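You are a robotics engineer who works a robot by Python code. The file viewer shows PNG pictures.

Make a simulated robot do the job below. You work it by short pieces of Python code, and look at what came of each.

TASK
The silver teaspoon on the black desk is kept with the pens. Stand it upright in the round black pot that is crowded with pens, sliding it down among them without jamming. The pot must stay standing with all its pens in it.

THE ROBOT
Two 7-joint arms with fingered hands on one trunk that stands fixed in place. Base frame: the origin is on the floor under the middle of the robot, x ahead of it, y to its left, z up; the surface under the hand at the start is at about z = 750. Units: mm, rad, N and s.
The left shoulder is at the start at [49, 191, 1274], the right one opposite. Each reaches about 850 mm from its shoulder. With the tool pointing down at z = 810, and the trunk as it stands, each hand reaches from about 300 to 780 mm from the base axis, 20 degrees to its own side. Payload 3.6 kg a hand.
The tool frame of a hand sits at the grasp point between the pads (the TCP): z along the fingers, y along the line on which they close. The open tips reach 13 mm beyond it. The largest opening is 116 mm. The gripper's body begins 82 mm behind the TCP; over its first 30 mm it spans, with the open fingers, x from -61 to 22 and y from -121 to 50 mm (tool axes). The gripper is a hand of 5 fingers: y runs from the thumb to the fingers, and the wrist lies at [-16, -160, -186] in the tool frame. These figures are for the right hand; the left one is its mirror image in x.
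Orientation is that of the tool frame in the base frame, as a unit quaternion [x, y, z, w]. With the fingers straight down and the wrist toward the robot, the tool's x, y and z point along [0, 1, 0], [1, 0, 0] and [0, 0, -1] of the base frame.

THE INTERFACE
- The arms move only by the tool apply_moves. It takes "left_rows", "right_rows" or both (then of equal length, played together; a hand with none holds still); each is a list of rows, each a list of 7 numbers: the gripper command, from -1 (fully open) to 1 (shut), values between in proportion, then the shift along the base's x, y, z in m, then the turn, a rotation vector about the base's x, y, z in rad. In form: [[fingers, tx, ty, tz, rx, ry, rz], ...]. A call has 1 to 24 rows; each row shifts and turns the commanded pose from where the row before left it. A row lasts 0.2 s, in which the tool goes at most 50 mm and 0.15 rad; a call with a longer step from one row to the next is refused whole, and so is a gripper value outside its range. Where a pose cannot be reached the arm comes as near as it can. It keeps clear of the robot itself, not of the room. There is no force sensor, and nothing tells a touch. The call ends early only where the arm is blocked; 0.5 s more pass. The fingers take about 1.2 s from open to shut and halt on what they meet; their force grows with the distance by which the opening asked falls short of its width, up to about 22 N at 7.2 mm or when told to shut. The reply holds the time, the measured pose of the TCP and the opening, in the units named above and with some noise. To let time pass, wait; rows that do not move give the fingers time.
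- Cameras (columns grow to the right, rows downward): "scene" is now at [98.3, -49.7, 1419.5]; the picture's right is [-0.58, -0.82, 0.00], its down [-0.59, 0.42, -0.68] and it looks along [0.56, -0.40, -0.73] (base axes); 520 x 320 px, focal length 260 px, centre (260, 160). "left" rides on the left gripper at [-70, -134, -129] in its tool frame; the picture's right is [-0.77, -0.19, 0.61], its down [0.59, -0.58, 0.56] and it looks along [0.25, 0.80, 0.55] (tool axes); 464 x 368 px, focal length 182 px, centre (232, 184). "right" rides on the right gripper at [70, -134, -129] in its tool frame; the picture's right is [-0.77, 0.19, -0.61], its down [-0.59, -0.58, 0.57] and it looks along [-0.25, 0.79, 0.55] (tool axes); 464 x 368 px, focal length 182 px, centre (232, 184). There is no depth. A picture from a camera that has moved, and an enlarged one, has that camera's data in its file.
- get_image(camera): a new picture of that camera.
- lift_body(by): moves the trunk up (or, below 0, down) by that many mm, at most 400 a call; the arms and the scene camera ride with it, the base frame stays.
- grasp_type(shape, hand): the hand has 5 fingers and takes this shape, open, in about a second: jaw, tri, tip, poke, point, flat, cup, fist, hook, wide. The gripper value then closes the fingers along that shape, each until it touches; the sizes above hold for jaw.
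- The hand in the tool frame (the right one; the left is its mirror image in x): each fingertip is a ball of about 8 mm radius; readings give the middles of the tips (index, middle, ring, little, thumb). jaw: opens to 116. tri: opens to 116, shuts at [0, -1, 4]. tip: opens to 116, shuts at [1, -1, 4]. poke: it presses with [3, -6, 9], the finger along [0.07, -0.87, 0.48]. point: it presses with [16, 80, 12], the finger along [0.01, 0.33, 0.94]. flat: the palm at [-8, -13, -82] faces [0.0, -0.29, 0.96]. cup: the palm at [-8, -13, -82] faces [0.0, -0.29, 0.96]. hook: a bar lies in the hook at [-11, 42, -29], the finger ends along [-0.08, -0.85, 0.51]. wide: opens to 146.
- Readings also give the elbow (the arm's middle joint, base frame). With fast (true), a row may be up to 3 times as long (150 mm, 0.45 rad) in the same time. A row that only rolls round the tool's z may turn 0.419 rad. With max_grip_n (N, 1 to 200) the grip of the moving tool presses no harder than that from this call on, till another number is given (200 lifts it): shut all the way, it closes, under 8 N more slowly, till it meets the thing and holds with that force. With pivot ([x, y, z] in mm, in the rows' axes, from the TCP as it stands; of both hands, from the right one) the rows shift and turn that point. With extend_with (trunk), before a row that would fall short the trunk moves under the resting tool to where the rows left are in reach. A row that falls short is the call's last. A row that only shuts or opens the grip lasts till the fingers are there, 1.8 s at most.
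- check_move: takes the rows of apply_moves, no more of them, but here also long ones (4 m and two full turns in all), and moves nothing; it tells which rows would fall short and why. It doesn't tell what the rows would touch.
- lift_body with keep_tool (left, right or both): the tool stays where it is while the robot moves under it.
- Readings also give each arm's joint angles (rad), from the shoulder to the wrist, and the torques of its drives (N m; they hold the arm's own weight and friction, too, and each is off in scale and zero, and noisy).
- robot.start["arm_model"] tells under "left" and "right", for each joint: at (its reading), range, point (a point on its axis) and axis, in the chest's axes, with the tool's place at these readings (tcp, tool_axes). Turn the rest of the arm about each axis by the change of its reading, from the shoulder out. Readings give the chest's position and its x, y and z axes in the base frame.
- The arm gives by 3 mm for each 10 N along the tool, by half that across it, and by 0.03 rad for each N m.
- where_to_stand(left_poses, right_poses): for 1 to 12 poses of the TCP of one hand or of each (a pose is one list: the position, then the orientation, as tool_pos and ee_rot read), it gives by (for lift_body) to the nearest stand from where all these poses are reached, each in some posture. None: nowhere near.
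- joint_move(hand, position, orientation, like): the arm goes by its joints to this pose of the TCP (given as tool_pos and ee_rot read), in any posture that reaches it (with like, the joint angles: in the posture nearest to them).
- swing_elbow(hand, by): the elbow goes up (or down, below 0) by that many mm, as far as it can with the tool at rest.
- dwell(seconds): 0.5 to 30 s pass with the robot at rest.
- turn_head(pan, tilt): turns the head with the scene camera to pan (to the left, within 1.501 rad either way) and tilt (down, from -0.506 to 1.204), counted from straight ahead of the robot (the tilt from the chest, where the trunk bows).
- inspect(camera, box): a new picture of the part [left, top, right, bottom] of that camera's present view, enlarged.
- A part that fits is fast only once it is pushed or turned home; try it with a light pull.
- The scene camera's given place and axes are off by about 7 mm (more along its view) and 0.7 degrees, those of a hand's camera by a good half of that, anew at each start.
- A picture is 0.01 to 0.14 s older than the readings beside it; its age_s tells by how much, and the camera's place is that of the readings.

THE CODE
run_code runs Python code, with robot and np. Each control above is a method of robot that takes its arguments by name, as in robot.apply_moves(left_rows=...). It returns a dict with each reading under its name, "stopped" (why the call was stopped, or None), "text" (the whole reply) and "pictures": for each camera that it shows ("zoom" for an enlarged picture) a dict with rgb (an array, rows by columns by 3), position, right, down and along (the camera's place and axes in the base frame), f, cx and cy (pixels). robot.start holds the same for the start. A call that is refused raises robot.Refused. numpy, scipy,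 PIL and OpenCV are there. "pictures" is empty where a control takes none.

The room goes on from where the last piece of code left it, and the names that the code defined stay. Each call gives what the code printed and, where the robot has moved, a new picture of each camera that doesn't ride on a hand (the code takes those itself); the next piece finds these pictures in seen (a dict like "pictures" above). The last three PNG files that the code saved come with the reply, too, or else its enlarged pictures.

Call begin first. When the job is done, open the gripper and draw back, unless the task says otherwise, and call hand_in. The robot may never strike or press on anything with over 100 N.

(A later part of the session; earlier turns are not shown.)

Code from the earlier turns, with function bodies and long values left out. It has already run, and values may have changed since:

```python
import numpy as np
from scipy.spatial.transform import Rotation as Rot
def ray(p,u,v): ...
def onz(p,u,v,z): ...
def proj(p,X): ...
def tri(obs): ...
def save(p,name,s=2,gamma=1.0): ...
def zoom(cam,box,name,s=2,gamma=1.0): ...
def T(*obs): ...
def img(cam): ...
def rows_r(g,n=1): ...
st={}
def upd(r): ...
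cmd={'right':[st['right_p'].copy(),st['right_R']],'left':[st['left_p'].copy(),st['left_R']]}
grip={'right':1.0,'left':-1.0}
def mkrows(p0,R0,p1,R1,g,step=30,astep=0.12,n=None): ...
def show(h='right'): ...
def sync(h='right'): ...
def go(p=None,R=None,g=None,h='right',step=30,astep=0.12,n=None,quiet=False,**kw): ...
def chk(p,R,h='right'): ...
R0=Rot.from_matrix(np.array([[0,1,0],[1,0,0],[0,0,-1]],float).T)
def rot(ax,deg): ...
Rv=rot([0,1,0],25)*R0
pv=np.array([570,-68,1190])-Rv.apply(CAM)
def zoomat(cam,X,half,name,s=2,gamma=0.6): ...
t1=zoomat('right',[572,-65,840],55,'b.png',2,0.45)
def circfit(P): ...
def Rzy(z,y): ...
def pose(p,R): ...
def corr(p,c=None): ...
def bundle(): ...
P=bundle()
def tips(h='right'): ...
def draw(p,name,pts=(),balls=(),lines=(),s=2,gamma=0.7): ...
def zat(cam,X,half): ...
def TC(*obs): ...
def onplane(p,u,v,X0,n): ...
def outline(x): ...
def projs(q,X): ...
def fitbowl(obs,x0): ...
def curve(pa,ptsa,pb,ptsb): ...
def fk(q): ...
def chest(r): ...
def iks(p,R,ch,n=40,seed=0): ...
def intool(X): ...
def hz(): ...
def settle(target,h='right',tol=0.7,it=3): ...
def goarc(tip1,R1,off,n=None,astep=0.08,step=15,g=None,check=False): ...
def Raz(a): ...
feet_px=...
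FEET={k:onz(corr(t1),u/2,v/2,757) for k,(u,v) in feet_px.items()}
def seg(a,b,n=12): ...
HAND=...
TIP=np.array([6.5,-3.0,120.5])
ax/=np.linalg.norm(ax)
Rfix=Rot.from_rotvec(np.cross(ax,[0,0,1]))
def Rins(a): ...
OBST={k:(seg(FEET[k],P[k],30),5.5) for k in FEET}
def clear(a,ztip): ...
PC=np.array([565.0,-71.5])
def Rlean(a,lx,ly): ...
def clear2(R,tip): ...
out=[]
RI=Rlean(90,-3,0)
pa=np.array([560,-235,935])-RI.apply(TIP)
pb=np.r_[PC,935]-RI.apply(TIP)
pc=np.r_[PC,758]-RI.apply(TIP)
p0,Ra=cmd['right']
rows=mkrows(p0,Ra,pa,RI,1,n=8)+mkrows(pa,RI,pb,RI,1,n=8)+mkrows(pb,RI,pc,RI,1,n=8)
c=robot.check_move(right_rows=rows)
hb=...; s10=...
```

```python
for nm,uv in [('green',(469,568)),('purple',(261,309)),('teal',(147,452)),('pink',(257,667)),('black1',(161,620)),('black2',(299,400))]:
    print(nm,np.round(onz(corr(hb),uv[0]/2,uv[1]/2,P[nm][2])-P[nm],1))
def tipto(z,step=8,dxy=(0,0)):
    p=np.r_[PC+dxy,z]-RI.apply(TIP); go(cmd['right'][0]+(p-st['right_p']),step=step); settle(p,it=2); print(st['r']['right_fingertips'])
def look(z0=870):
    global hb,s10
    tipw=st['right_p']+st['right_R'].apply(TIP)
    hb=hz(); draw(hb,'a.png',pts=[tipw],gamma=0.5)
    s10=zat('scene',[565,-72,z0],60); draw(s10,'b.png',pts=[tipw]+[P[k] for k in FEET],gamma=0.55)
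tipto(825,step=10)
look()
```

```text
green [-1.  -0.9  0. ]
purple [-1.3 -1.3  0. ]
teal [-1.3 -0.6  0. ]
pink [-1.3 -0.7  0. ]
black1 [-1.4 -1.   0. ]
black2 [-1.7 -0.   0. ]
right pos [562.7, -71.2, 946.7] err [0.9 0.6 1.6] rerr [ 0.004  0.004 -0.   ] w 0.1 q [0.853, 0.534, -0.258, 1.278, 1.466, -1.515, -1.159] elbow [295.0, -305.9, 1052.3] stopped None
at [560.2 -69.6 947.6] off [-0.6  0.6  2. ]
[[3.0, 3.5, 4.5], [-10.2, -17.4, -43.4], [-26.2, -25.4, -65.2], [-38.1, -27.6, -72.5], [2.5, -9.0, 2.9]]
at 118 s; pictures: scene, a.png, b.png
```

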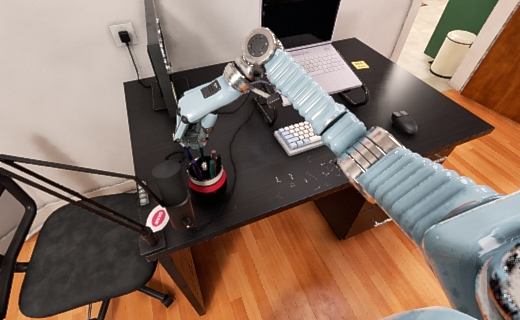

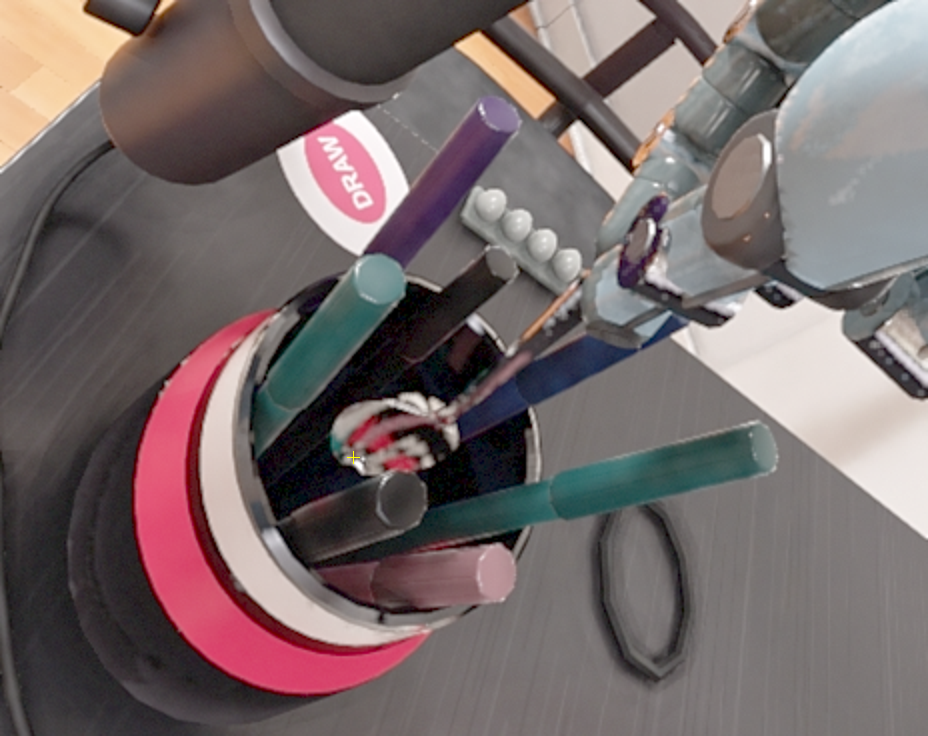

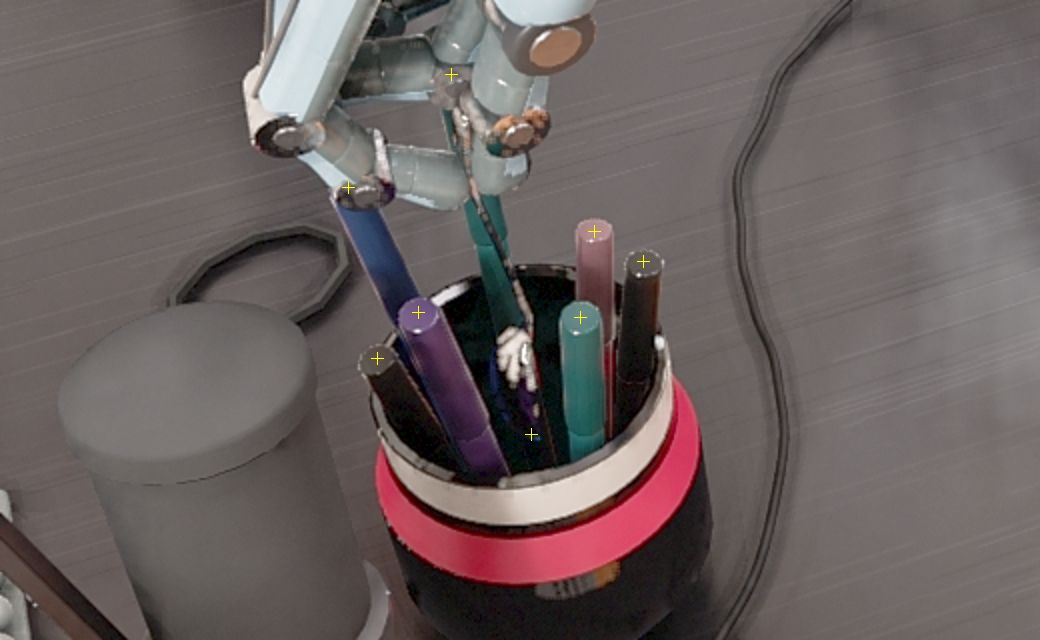

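```python
tipto(785,step=6,dxy=(-0.8,-0.8))
look(880)
```

```text
right pos [559.9, -70.7, 905.0] err [-0.2  3.1  1.9] rerr [ 0.004  0.004 -0.   ] w 0.1 q [0.801, 0.508, -0.274, 1.236, 1.443, -1.466, -1.237] elbow [284.3, -303.8, 1039.7] stopped None
at [559.8 -70.7 905.2] off [-0.2  0.3 -0.4]
[[2.0, 3.5, 3.8], [-10.2, -17.4, -43.4], [-26.2, -25.4, -65.2], [-38.1, -27.6, -72.5], [2.5, -9.0, 2.9]]
at 120 s; pictures: scene, a.png, b.png
```

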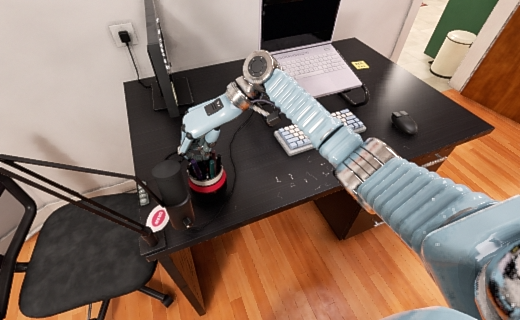

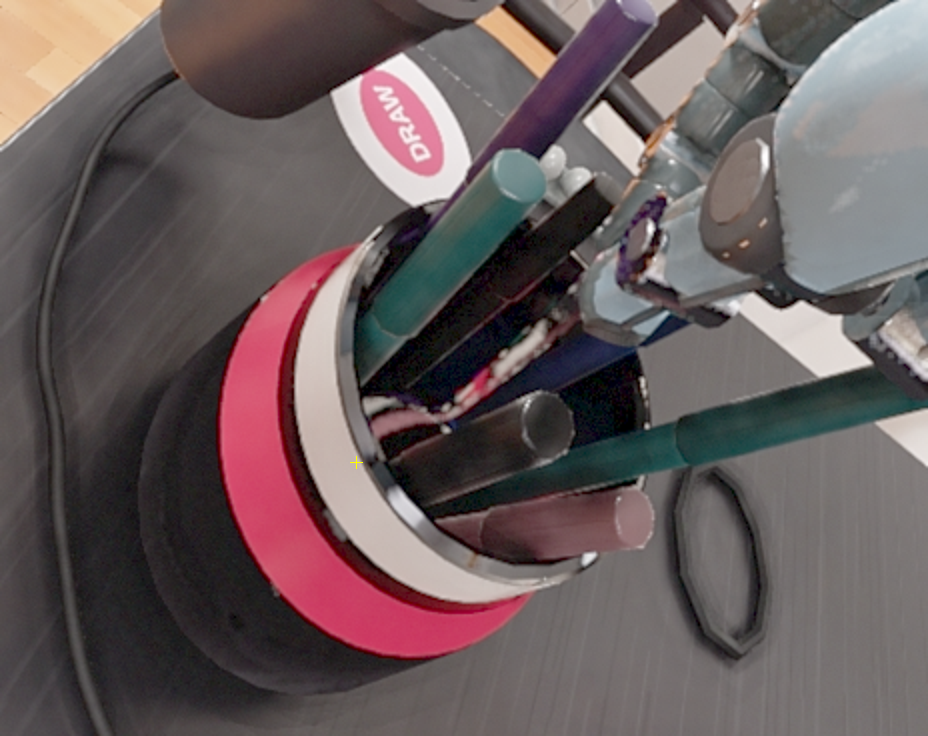

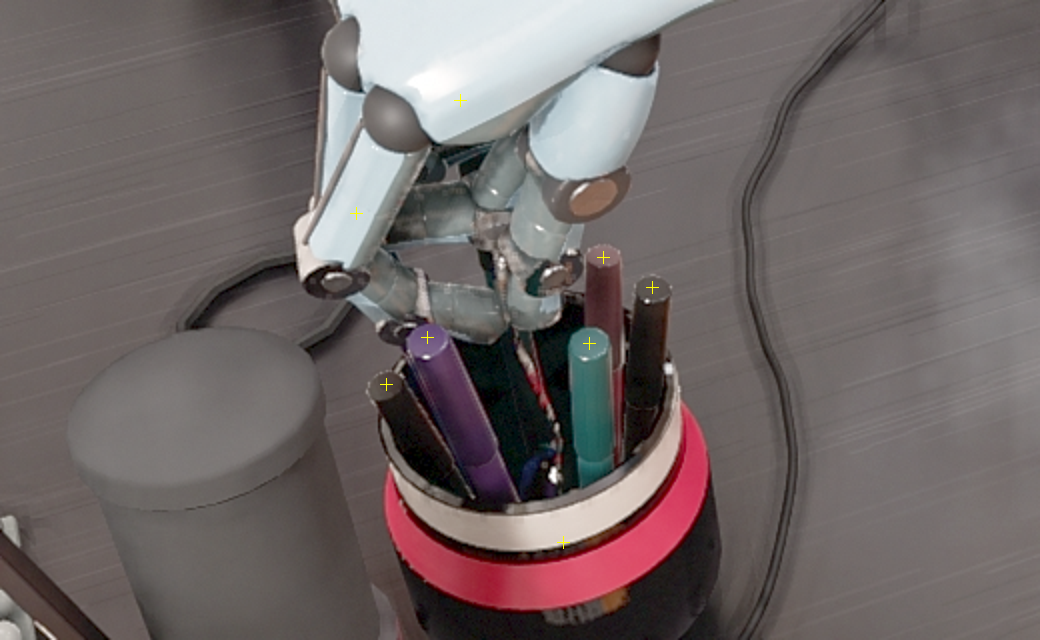

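```python
tipto(775,step=3,dxy=(-0.8,-0.8))
look(880)
hw=zoom('right',[200,170,360,297],'/tmp/_z.bmp'); hw['cam']='right'
draw(hw,'c.png',pts=[P['green']+[-1.3,-.8,0],P['blue']+[-1.3,-.8,0]],gamma=0.6)
print(intool(P['green']),intool(P['blue']),intool(P['black2']),intool(P['black1']))
```

```text
right pos [560.9, -72.5, 896.6] err [0.6 1.6 3.1] rerr [ 0.004  0.004 -0.   ] w 0.1 q [0.799, 0.503, -0.276, 1.206, 1.442, -1.459, -1.267] elbow [282.8, -300.6, 1035.0] stopped None
at [559.1 -71.2 895. ] off [-0.9 -0.2 -0.6]
[[2.0, 3.5, 3.8], [-10.2, -17.4, -43.4], [-26.2, -25.4, -65.2], [-38.1, -27.6, -72.5], [2.5, -9.0, 2.9]]
[-56.09   -4.252 -32.591] [-38.318  31.932 -16.989] [-0.207 37.333 13.196] [  7.6   -39.351  -6.607]
at 123 s; pictures: scene, a.png, b.png, c.png
```

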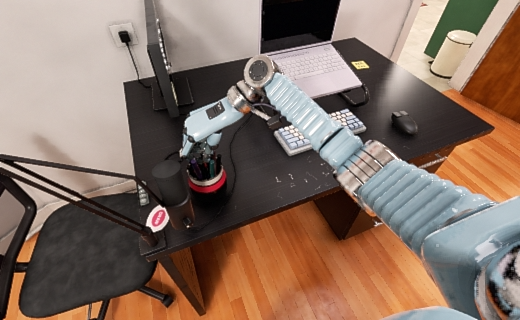

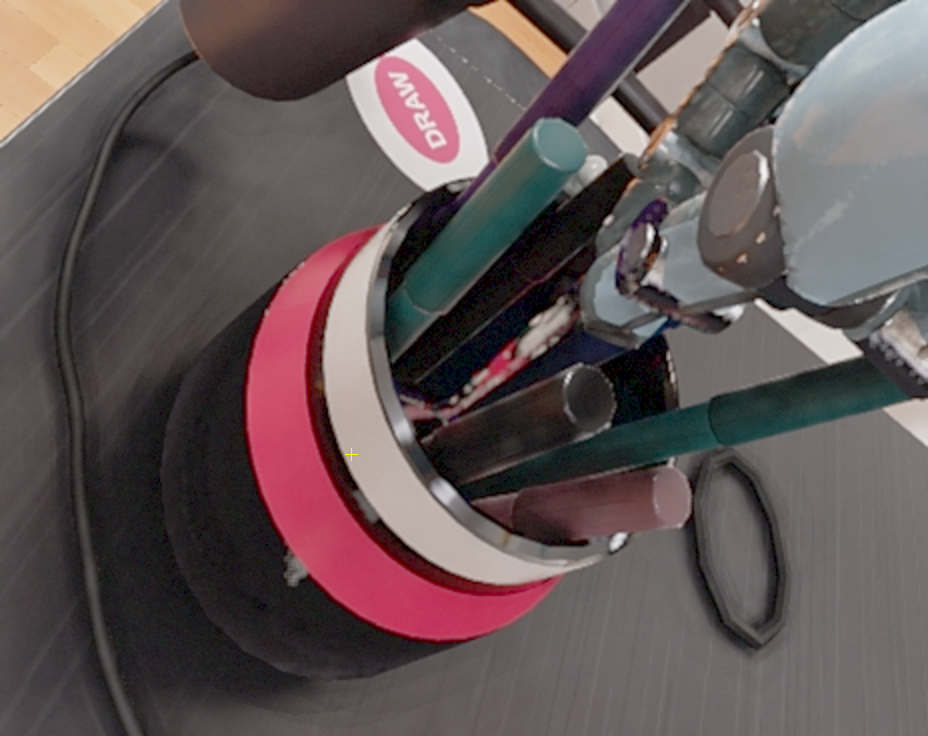

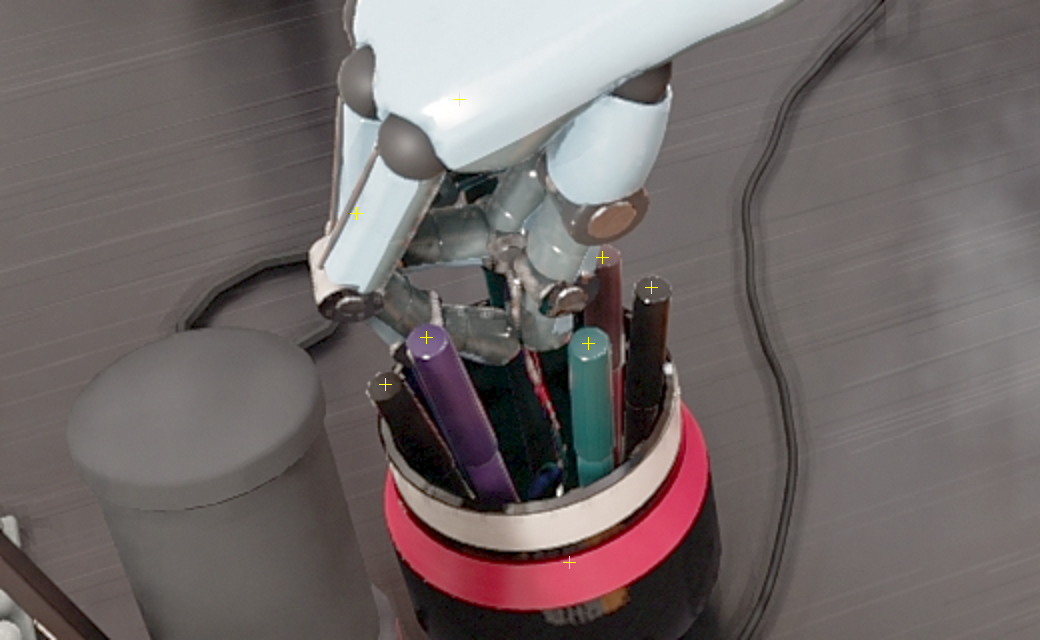

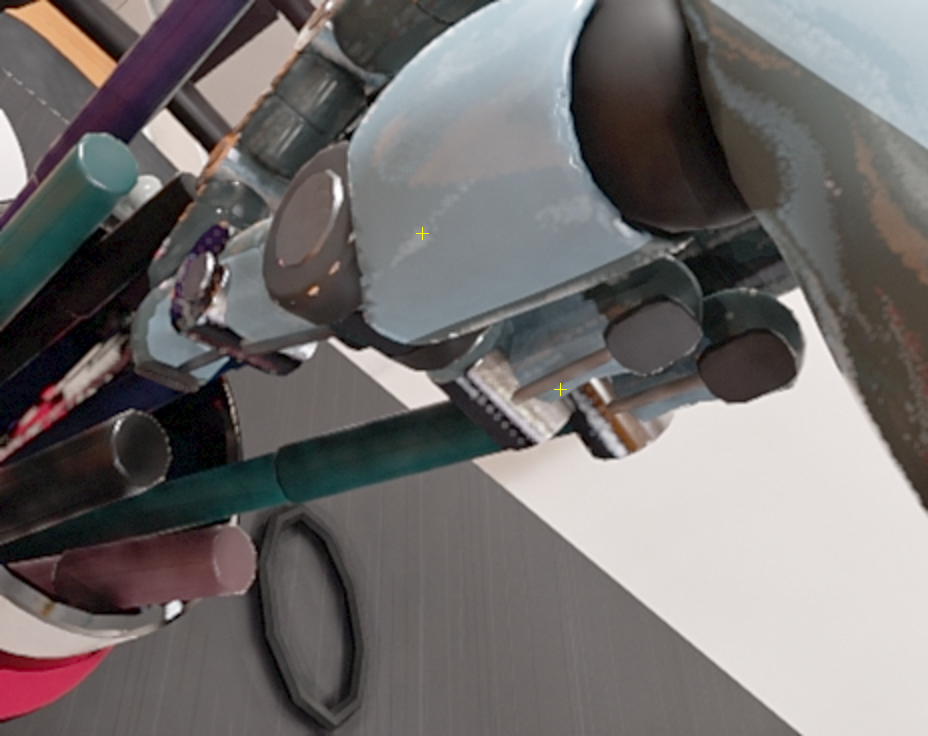

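```python
RI2=Rlean(90,-5,0)
print([clear2(RI2,np.r_[PC+[-0.8,-0.8],z]) for z in (758,762,766,770,775)])
tipc=cmd['right'][0]+cmd['right'][1].apply(TIP)
goarc(tipc+[0.5,0,0],RI2,TIP,n=3)
RI=RI2
tipto(766,step=3,dxy=(-0.8,-0.8))
look(880)
hw=zoom('right',[200,170,360,297],'/tmp/_z.bmp'); hw['cam']='right'
draw(hw,'c.png',pts=[P['green']+[-1.3,-.8,0],P['blue']+[-1.3,-.8,0]],gamma=0.6)
print(intool(P['green']),intool(P['blue']),intool(P['black2']),intool(P['black1']))
```

```text
[(0.4, 1, 'black2'), (2.6, 1, 'black2'), (5.4, 1, 'black2'), (8.2, 4, 'black1'), (9.8, 1, 'purple')]
right pos [555.8, -71.1, 894.2] err [1.2 2.6 0.1] rerr [-0.     0.005 -0.001] w 0.1 q [0.759, 0.511, -0.274, 1.288, 1.426, -1.438, -1.25] elbow [275.0, -305.4, 1028.4] stopped None
right pos [555.0, -71.5, 888.4] err [0.3 2.1 2.1] rerr [-0.004  0.007 -0.001] w 0.1 q [0.754, 0.506, -0.278, 1.271, 1.422, -1.429, -1.267] elbow [273.5, -304.9, 1026.7] stopped None
at [557.1 -69.4 886.5] off [1.2 1.6 0.1]
[[2.0, 3.5, 3.8], [-10.2, -17.4, -43.4], [-26.2, -25.4, -65.2], [-38.1, -27.6, -72.5], [2.5, -9.0, 2.9]]
[-60.075  -6.256 -38.969] [-41.839  30.06  -24.234] [-2.784 35.721  4.669] [  4.442 -41.115 -14.762]
at 127 s; pictures: scene, a.png, b.png, c.png
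```

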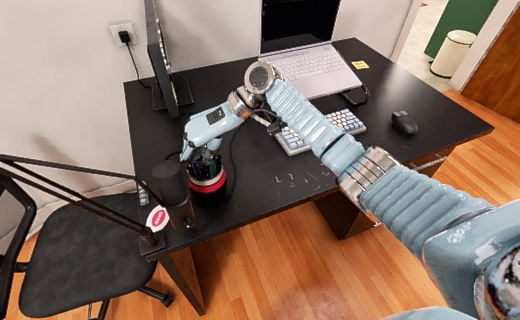

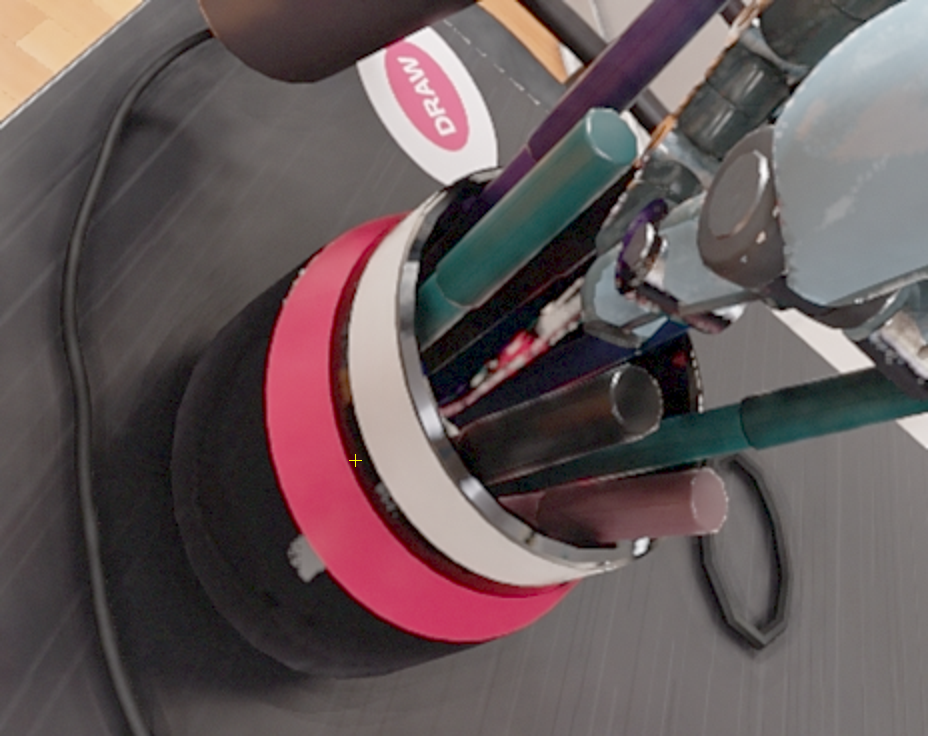

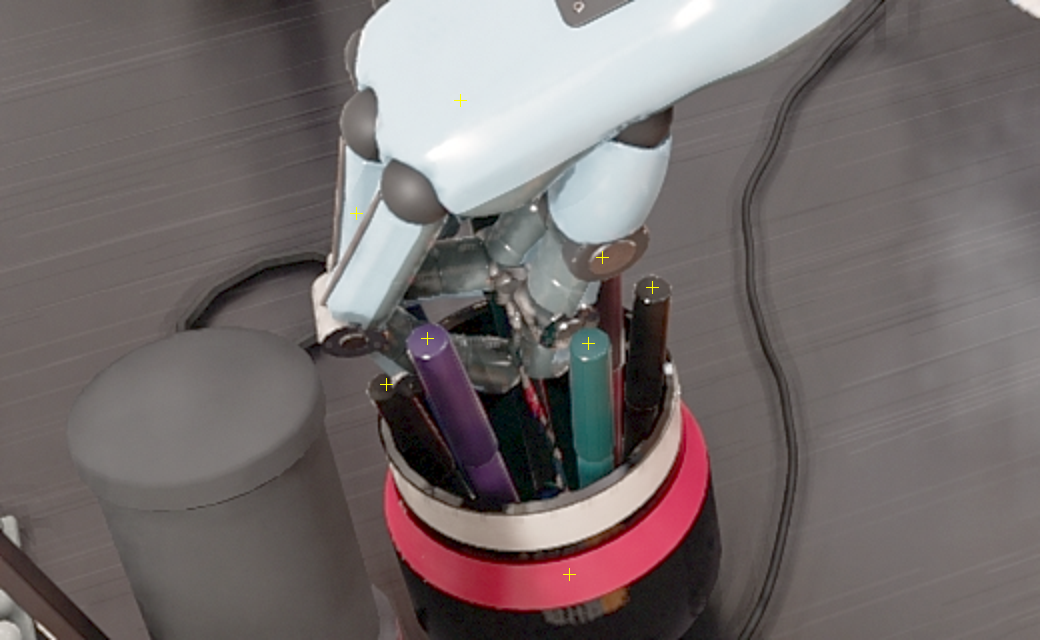

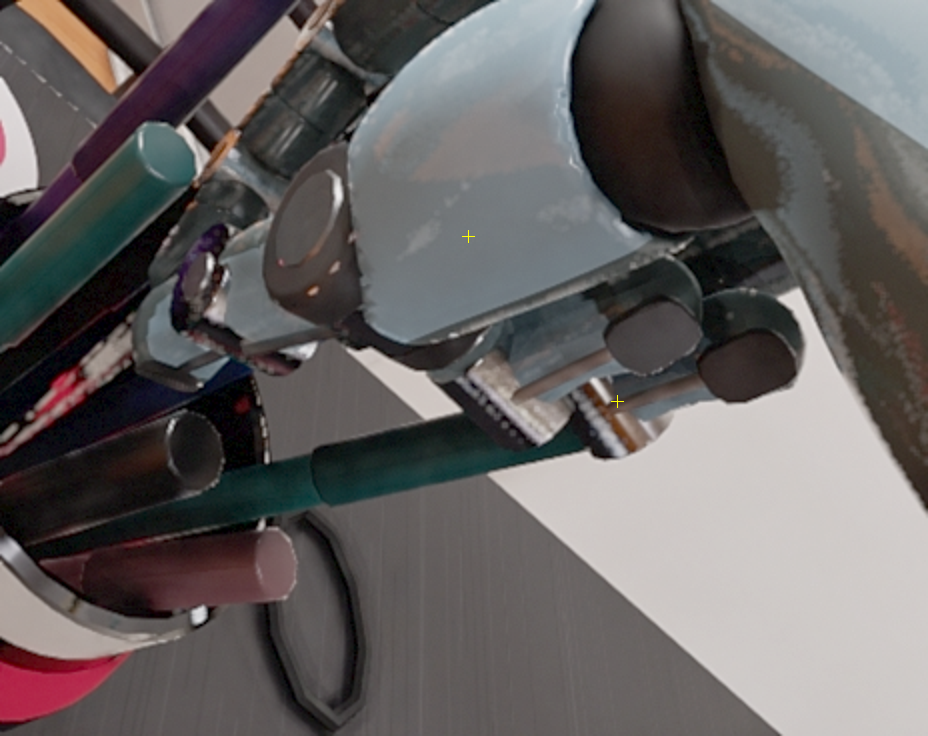

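```python
go(cmd['right'][0]+[-0.7,-1.2,-1.5])
go(g=0.93,n=3)
r=robot.dwell(seconds=0.6); upd(r); print(r['right_width'],r['right_fingertips'])
go(g=0.86,n=3)
r=robot.dwell(seconds=1.0); upd(r); print(r['right_width'],r['right_fingertips'])
look(880)
```

```text
right pos [556.1, -71.1, 885.9] err [1.1 2.9 2.3] rerr [-0.004  0.007 -0.001] w 0.1 q [0.752, 0.503, -0.279, 1.265, 1.422, -1.426, -1.274] elbow [273.3, -304.3, 1026.7] stopped None
right pos [556.2, -71.1, 886.1] err [1.2 2.9 2.5] rerr [-0.004  0.007 -0.001] w 13.2 q [0.752, 0.504, -0.279, 1.264, 1.422, -1.428, -1.274] elbow [273.5, -304.6, 1028.9] stopped None
3.3 [[0.7, 10.4, 5.4], [-10.2, -17.4, -43.4], [-25.6, -26.7, -50.6], [-37.0, -29.3, -60.2], [1.3, -12.3, 3.5]]
right pos [556.2, -71.1, 886.1] err [1.2 2.9 2.5] rerr [-0.004  0.007 -0.001] w 8.5 q [0.752, 0.504, -0.279, 1.264, 1.422, -1.428, -1.274] elbow [273.5, -304.6, 1028.9] stopped None
8.6 [[0.8, 11.9, 4.7], [-9.9, -19.3, -42.8], [-25.6, -26.7, -50.6], [-37.0, -29.3, -60.2], [0.6, -12.3, 3.5]]
at 132 s; pictures: scene, a.png, b.png
```

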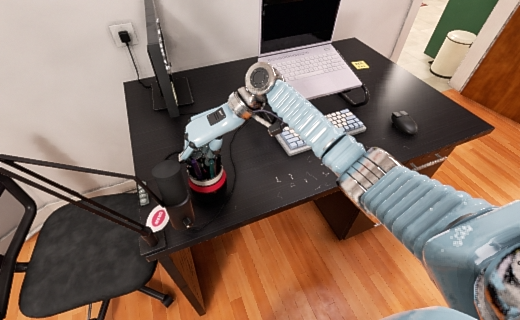

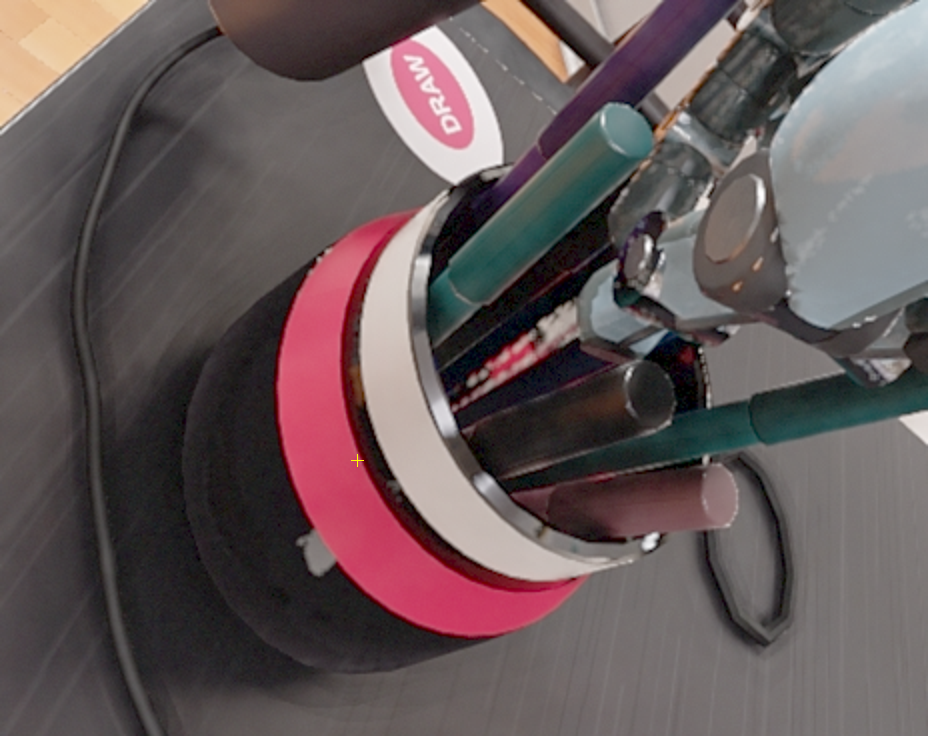

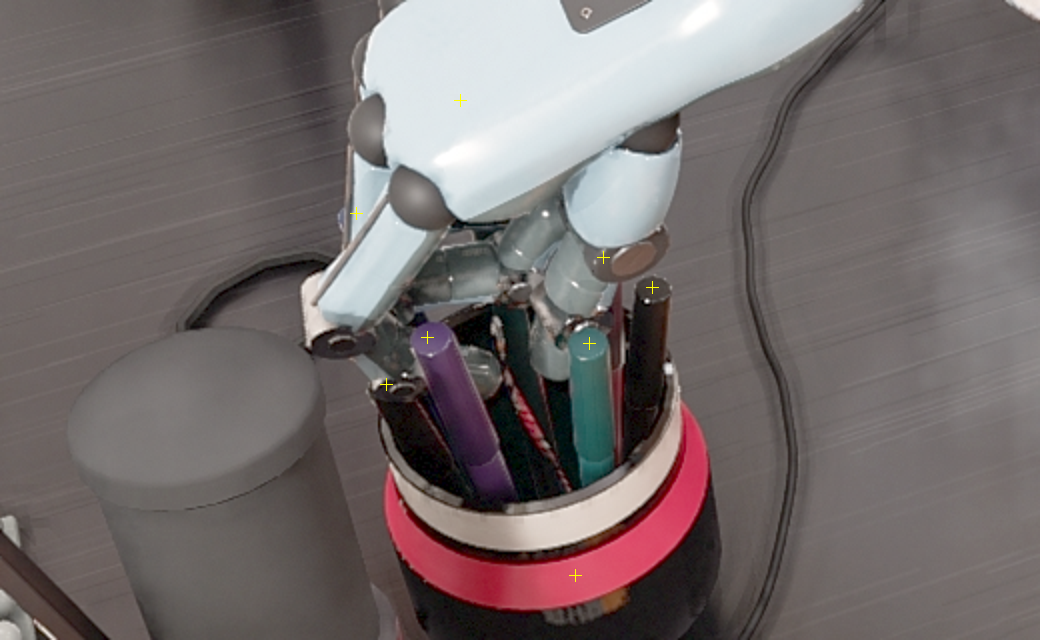

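```python
go(cmd['right'][0]+[-1.5,0,24],step=3)
go(cmd['right'][0]+[-2,0,70],step=10)
r=robot.dwell(seconds=1.5); upd(r)
look(860)
```

```text
right pos [554.8, -71.8, 909.3] err [1.3 2.2 1.7] rerr [-0.004  0.007 -0.001] w 8.6 q [0.764, 0.525, -0.267, 1.316, 1.433, -1.456, -1.218] elbow [275.0, -308.5, 1033.3] stopped None
right pos [552.7, -70.2, 978.7] err [1.2 3.8 1.1] rerr [-0.002  0.005 -0.001] w 8.6 q [0.845, 0.569, -0.234, 1.412, 1.471, -1.538, -1.068] elbow [289.0, -318.1, 1054.5] stopped None
at 138 s; pictures: scene, a.png, b.png
```

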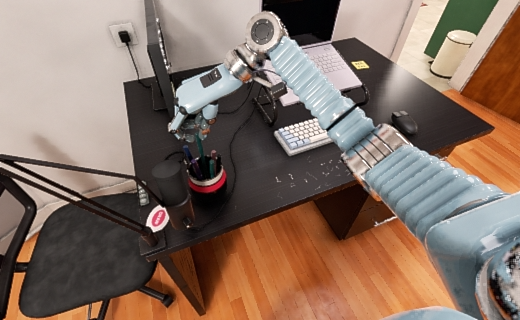

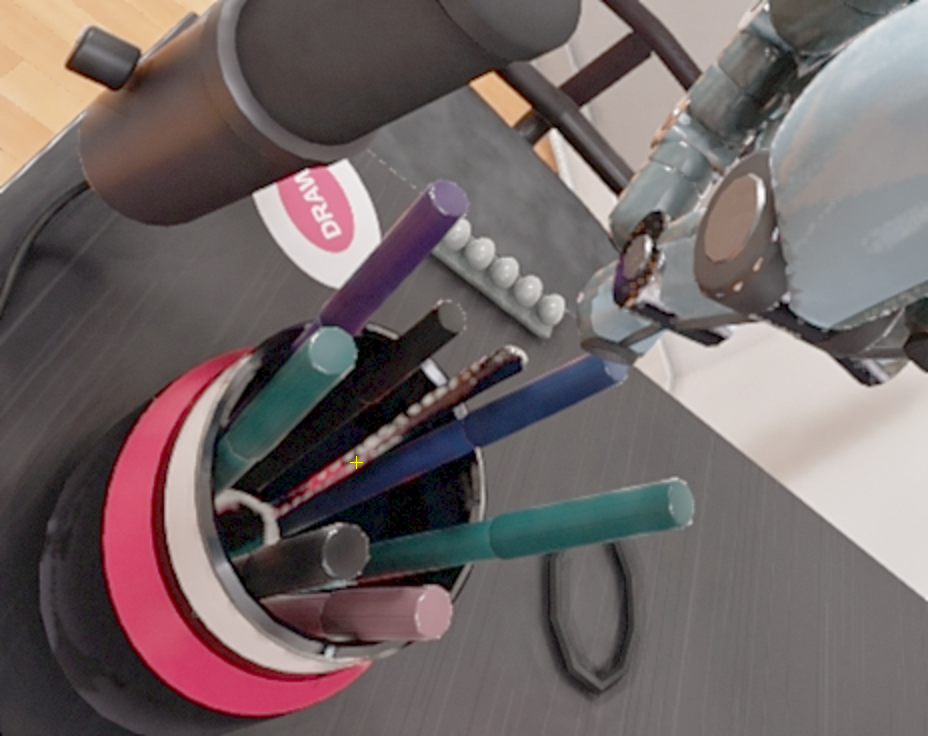

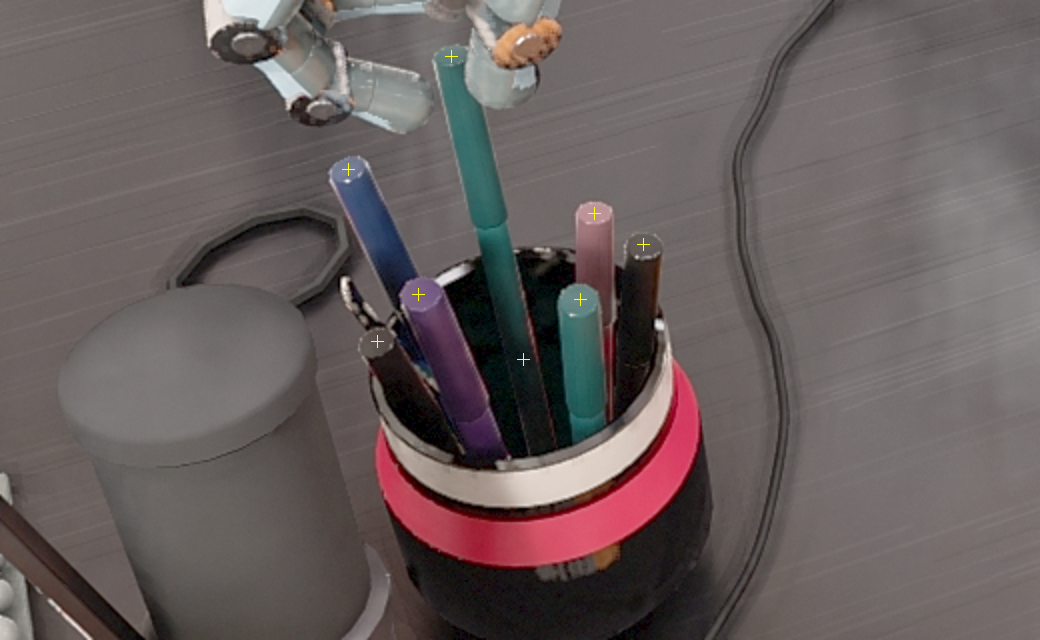

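```python
top,e_=TC((hb,519,352),(s10,345,279)); print(top,e_)
hbb=hb
go(cmd['right'][0]+[0,-20,50],step=20)
c=chk(pv,Rv)
if 'every row' in c['text']:
    go(pv,Rv,step=25)
    r=robot.dwell(seconds=1.0); upd(r)
    t2=zat('right',[565,-72,840],55); draw(t2,'a.png',pts=[top]+[P[k] for k in FEET],gamma=0.45)
    s12=zat('scene',[565,-72,850],60); draw(s12,'b.png',gamma=0.55)
```

```text
[582.5 -30.6 885.5] [array([ 2.5, -0.3]), array([1.7, 2.1])]
right pos [552.5, -91.1, 1029.3] err [1.  2.9 1.7] rerr [-0.002  0.007 -0.001] w 8.6 q [0.908, 0.628, -0.188, 1.426, 1.532, -1.616, -1.014] elbow [300.2, -328.8, 1081.8] stopped None
every row is in reach
right fingertips at the last pose, as now bent (base frame): [[646.0, -135.0, 1009.0], [638.0, -146.0, 1066.0], [634.0, -161.0, 1076.0], [636.0, -173.0, 1085.0], [624.0, -135.0, 1021.0]]
right pos [636.3, -135.3, 1018.0] err [-0.6  2.7  1.5] rerr [ 0.005  0.006 -0.004] w 8.6 q [1.152, 0.552, -0.422, 1.3, 0.723, -1.738, 0.536] elbow [343.9, -281.4, 1129.3] stopped None
at 143 s; pictures: scene, a.png, b.png
```

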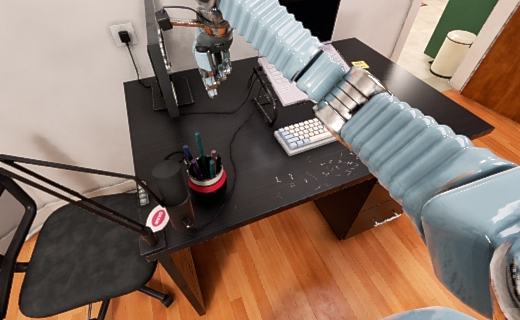

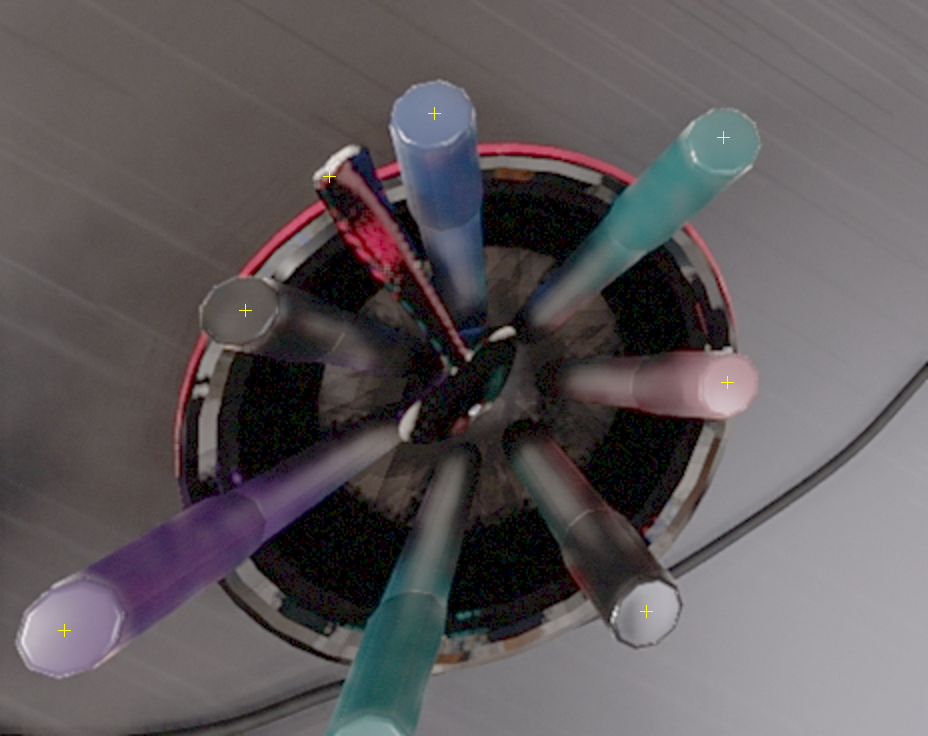

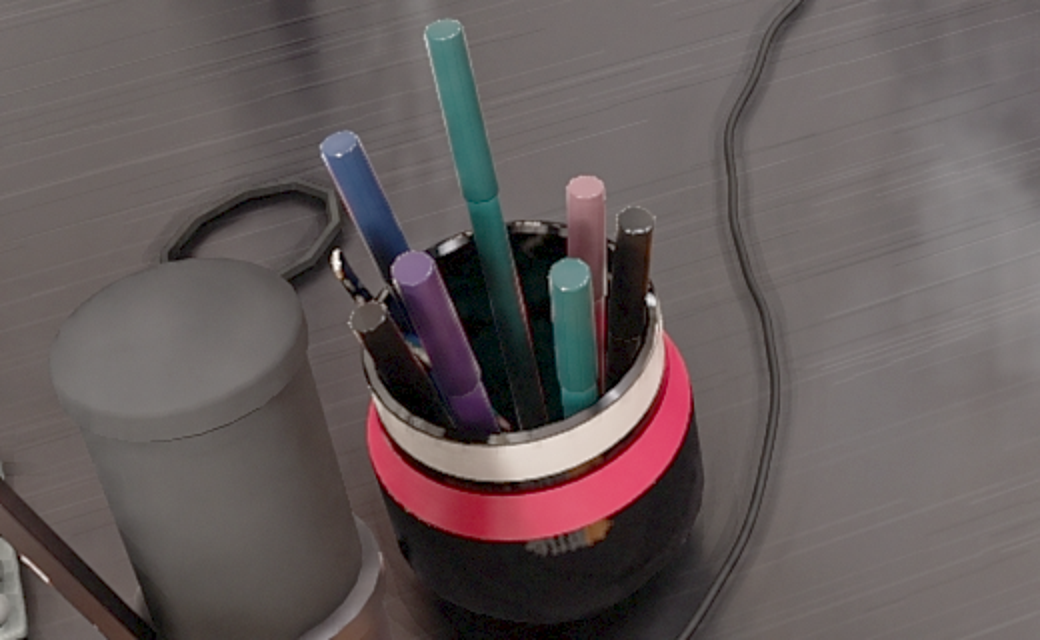

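```python
top,e_=TC((hbb,519,352),(s12,337,251),(t2,334,160)); print(top,e_)
foot=onz(corr(t2),482/2,412/2,755); d=top-foot
print(foot,'len',np.linalg.norm(d),'lean',np.degrees(np.arctan2(np.linalg.norm(d[:2]),d[2])))
go([480,-290,1100],R0,step=25)
r=robot.grasp_type(shape='jaw',hand='right'); upd(r); grip['right']=-1.0
r=robot.dwell(seconds=4); upd(r); show()
s13=zat('scene',[565,-72,850],60); draw(s13,'a.png',pts=[top]+[P[k] for k in FEET],gamma=0.55)
h13=zat('right',[565,-72,850],50); draw(h13,'b.png',pts=[top]+[P[k] for k in FEET],gamma=0.55)
save(img('scene'),'c.png',2,0.7)
```

```text
[584.2 -29.9 884.4] [array([3.7, 1. ]), array([0. , 2.8]), array([-0.1,  3.2])]
[560.669 -76.024 755.   ] len 139.37548486332523 lean 21.809033571071392
right pos [481.0, -286.5, 1102.6] err [1.  3.5 2.6] rerr [ 0.006  0.003 -0.006] w 8.6 q [0.456, 1.072, 0.176, 2.299, 0.946, -1.67, 0.653] elbow [165.8, -457.2, 1098.4] stopped None
right pos [480.5, -288.0, 1101.7] err [0.5 2.  1.7] rerr [ 0.003  0.003 -0.006] w 116.0 q [0.461, 1.073, 0.171, 2.295, 0.946, -1.672, 0.654] elbow [165.1, -456.1, 1100.7] stopped None
at 151 s; pictures: scene, a.png, b.png, c.png
```

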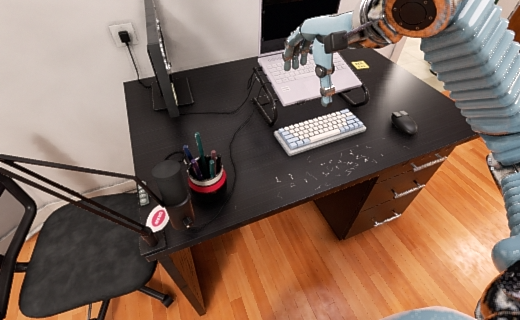

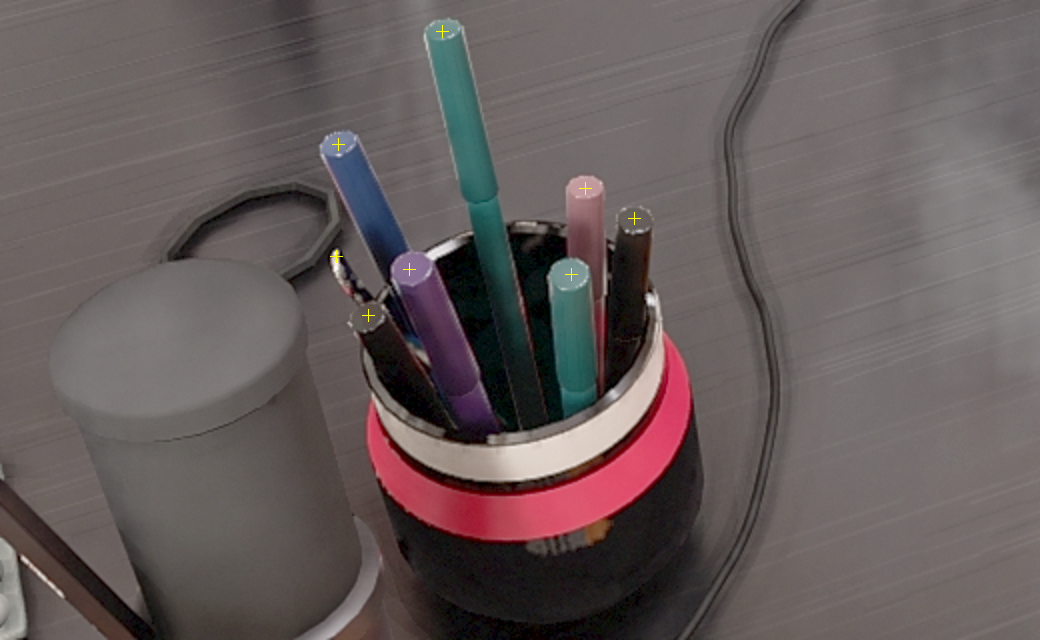

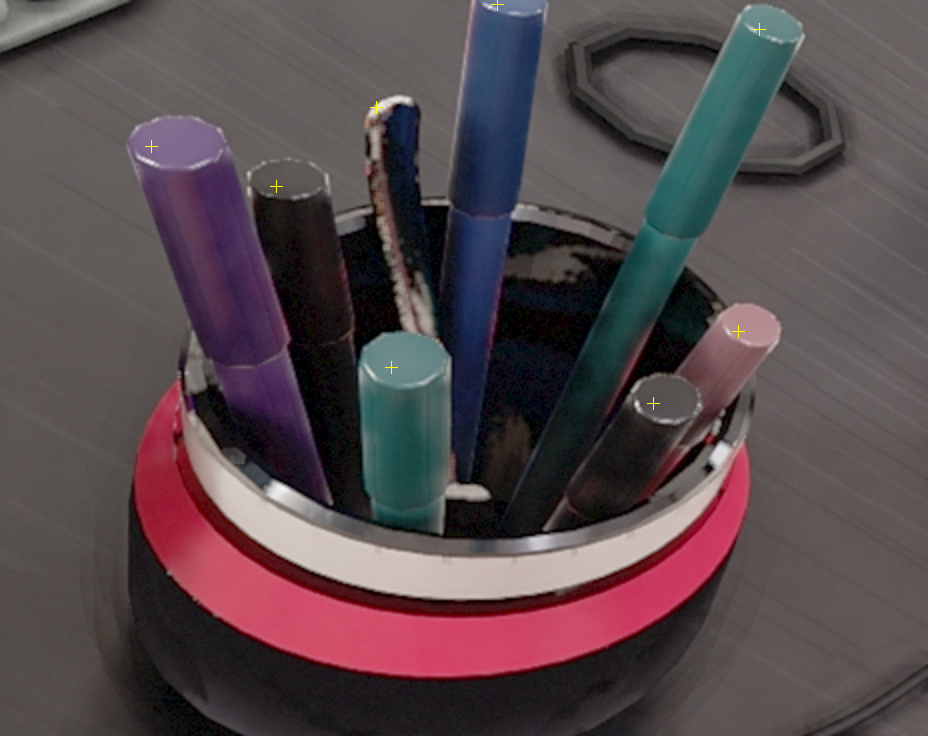

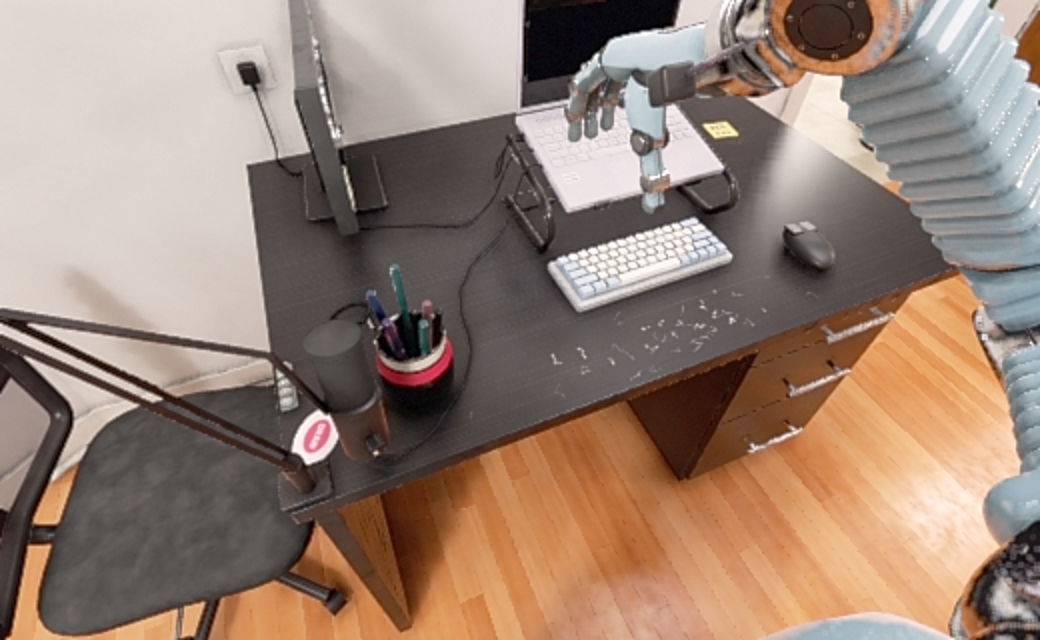

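Request:
hand_in()

```text
Handed in.
```

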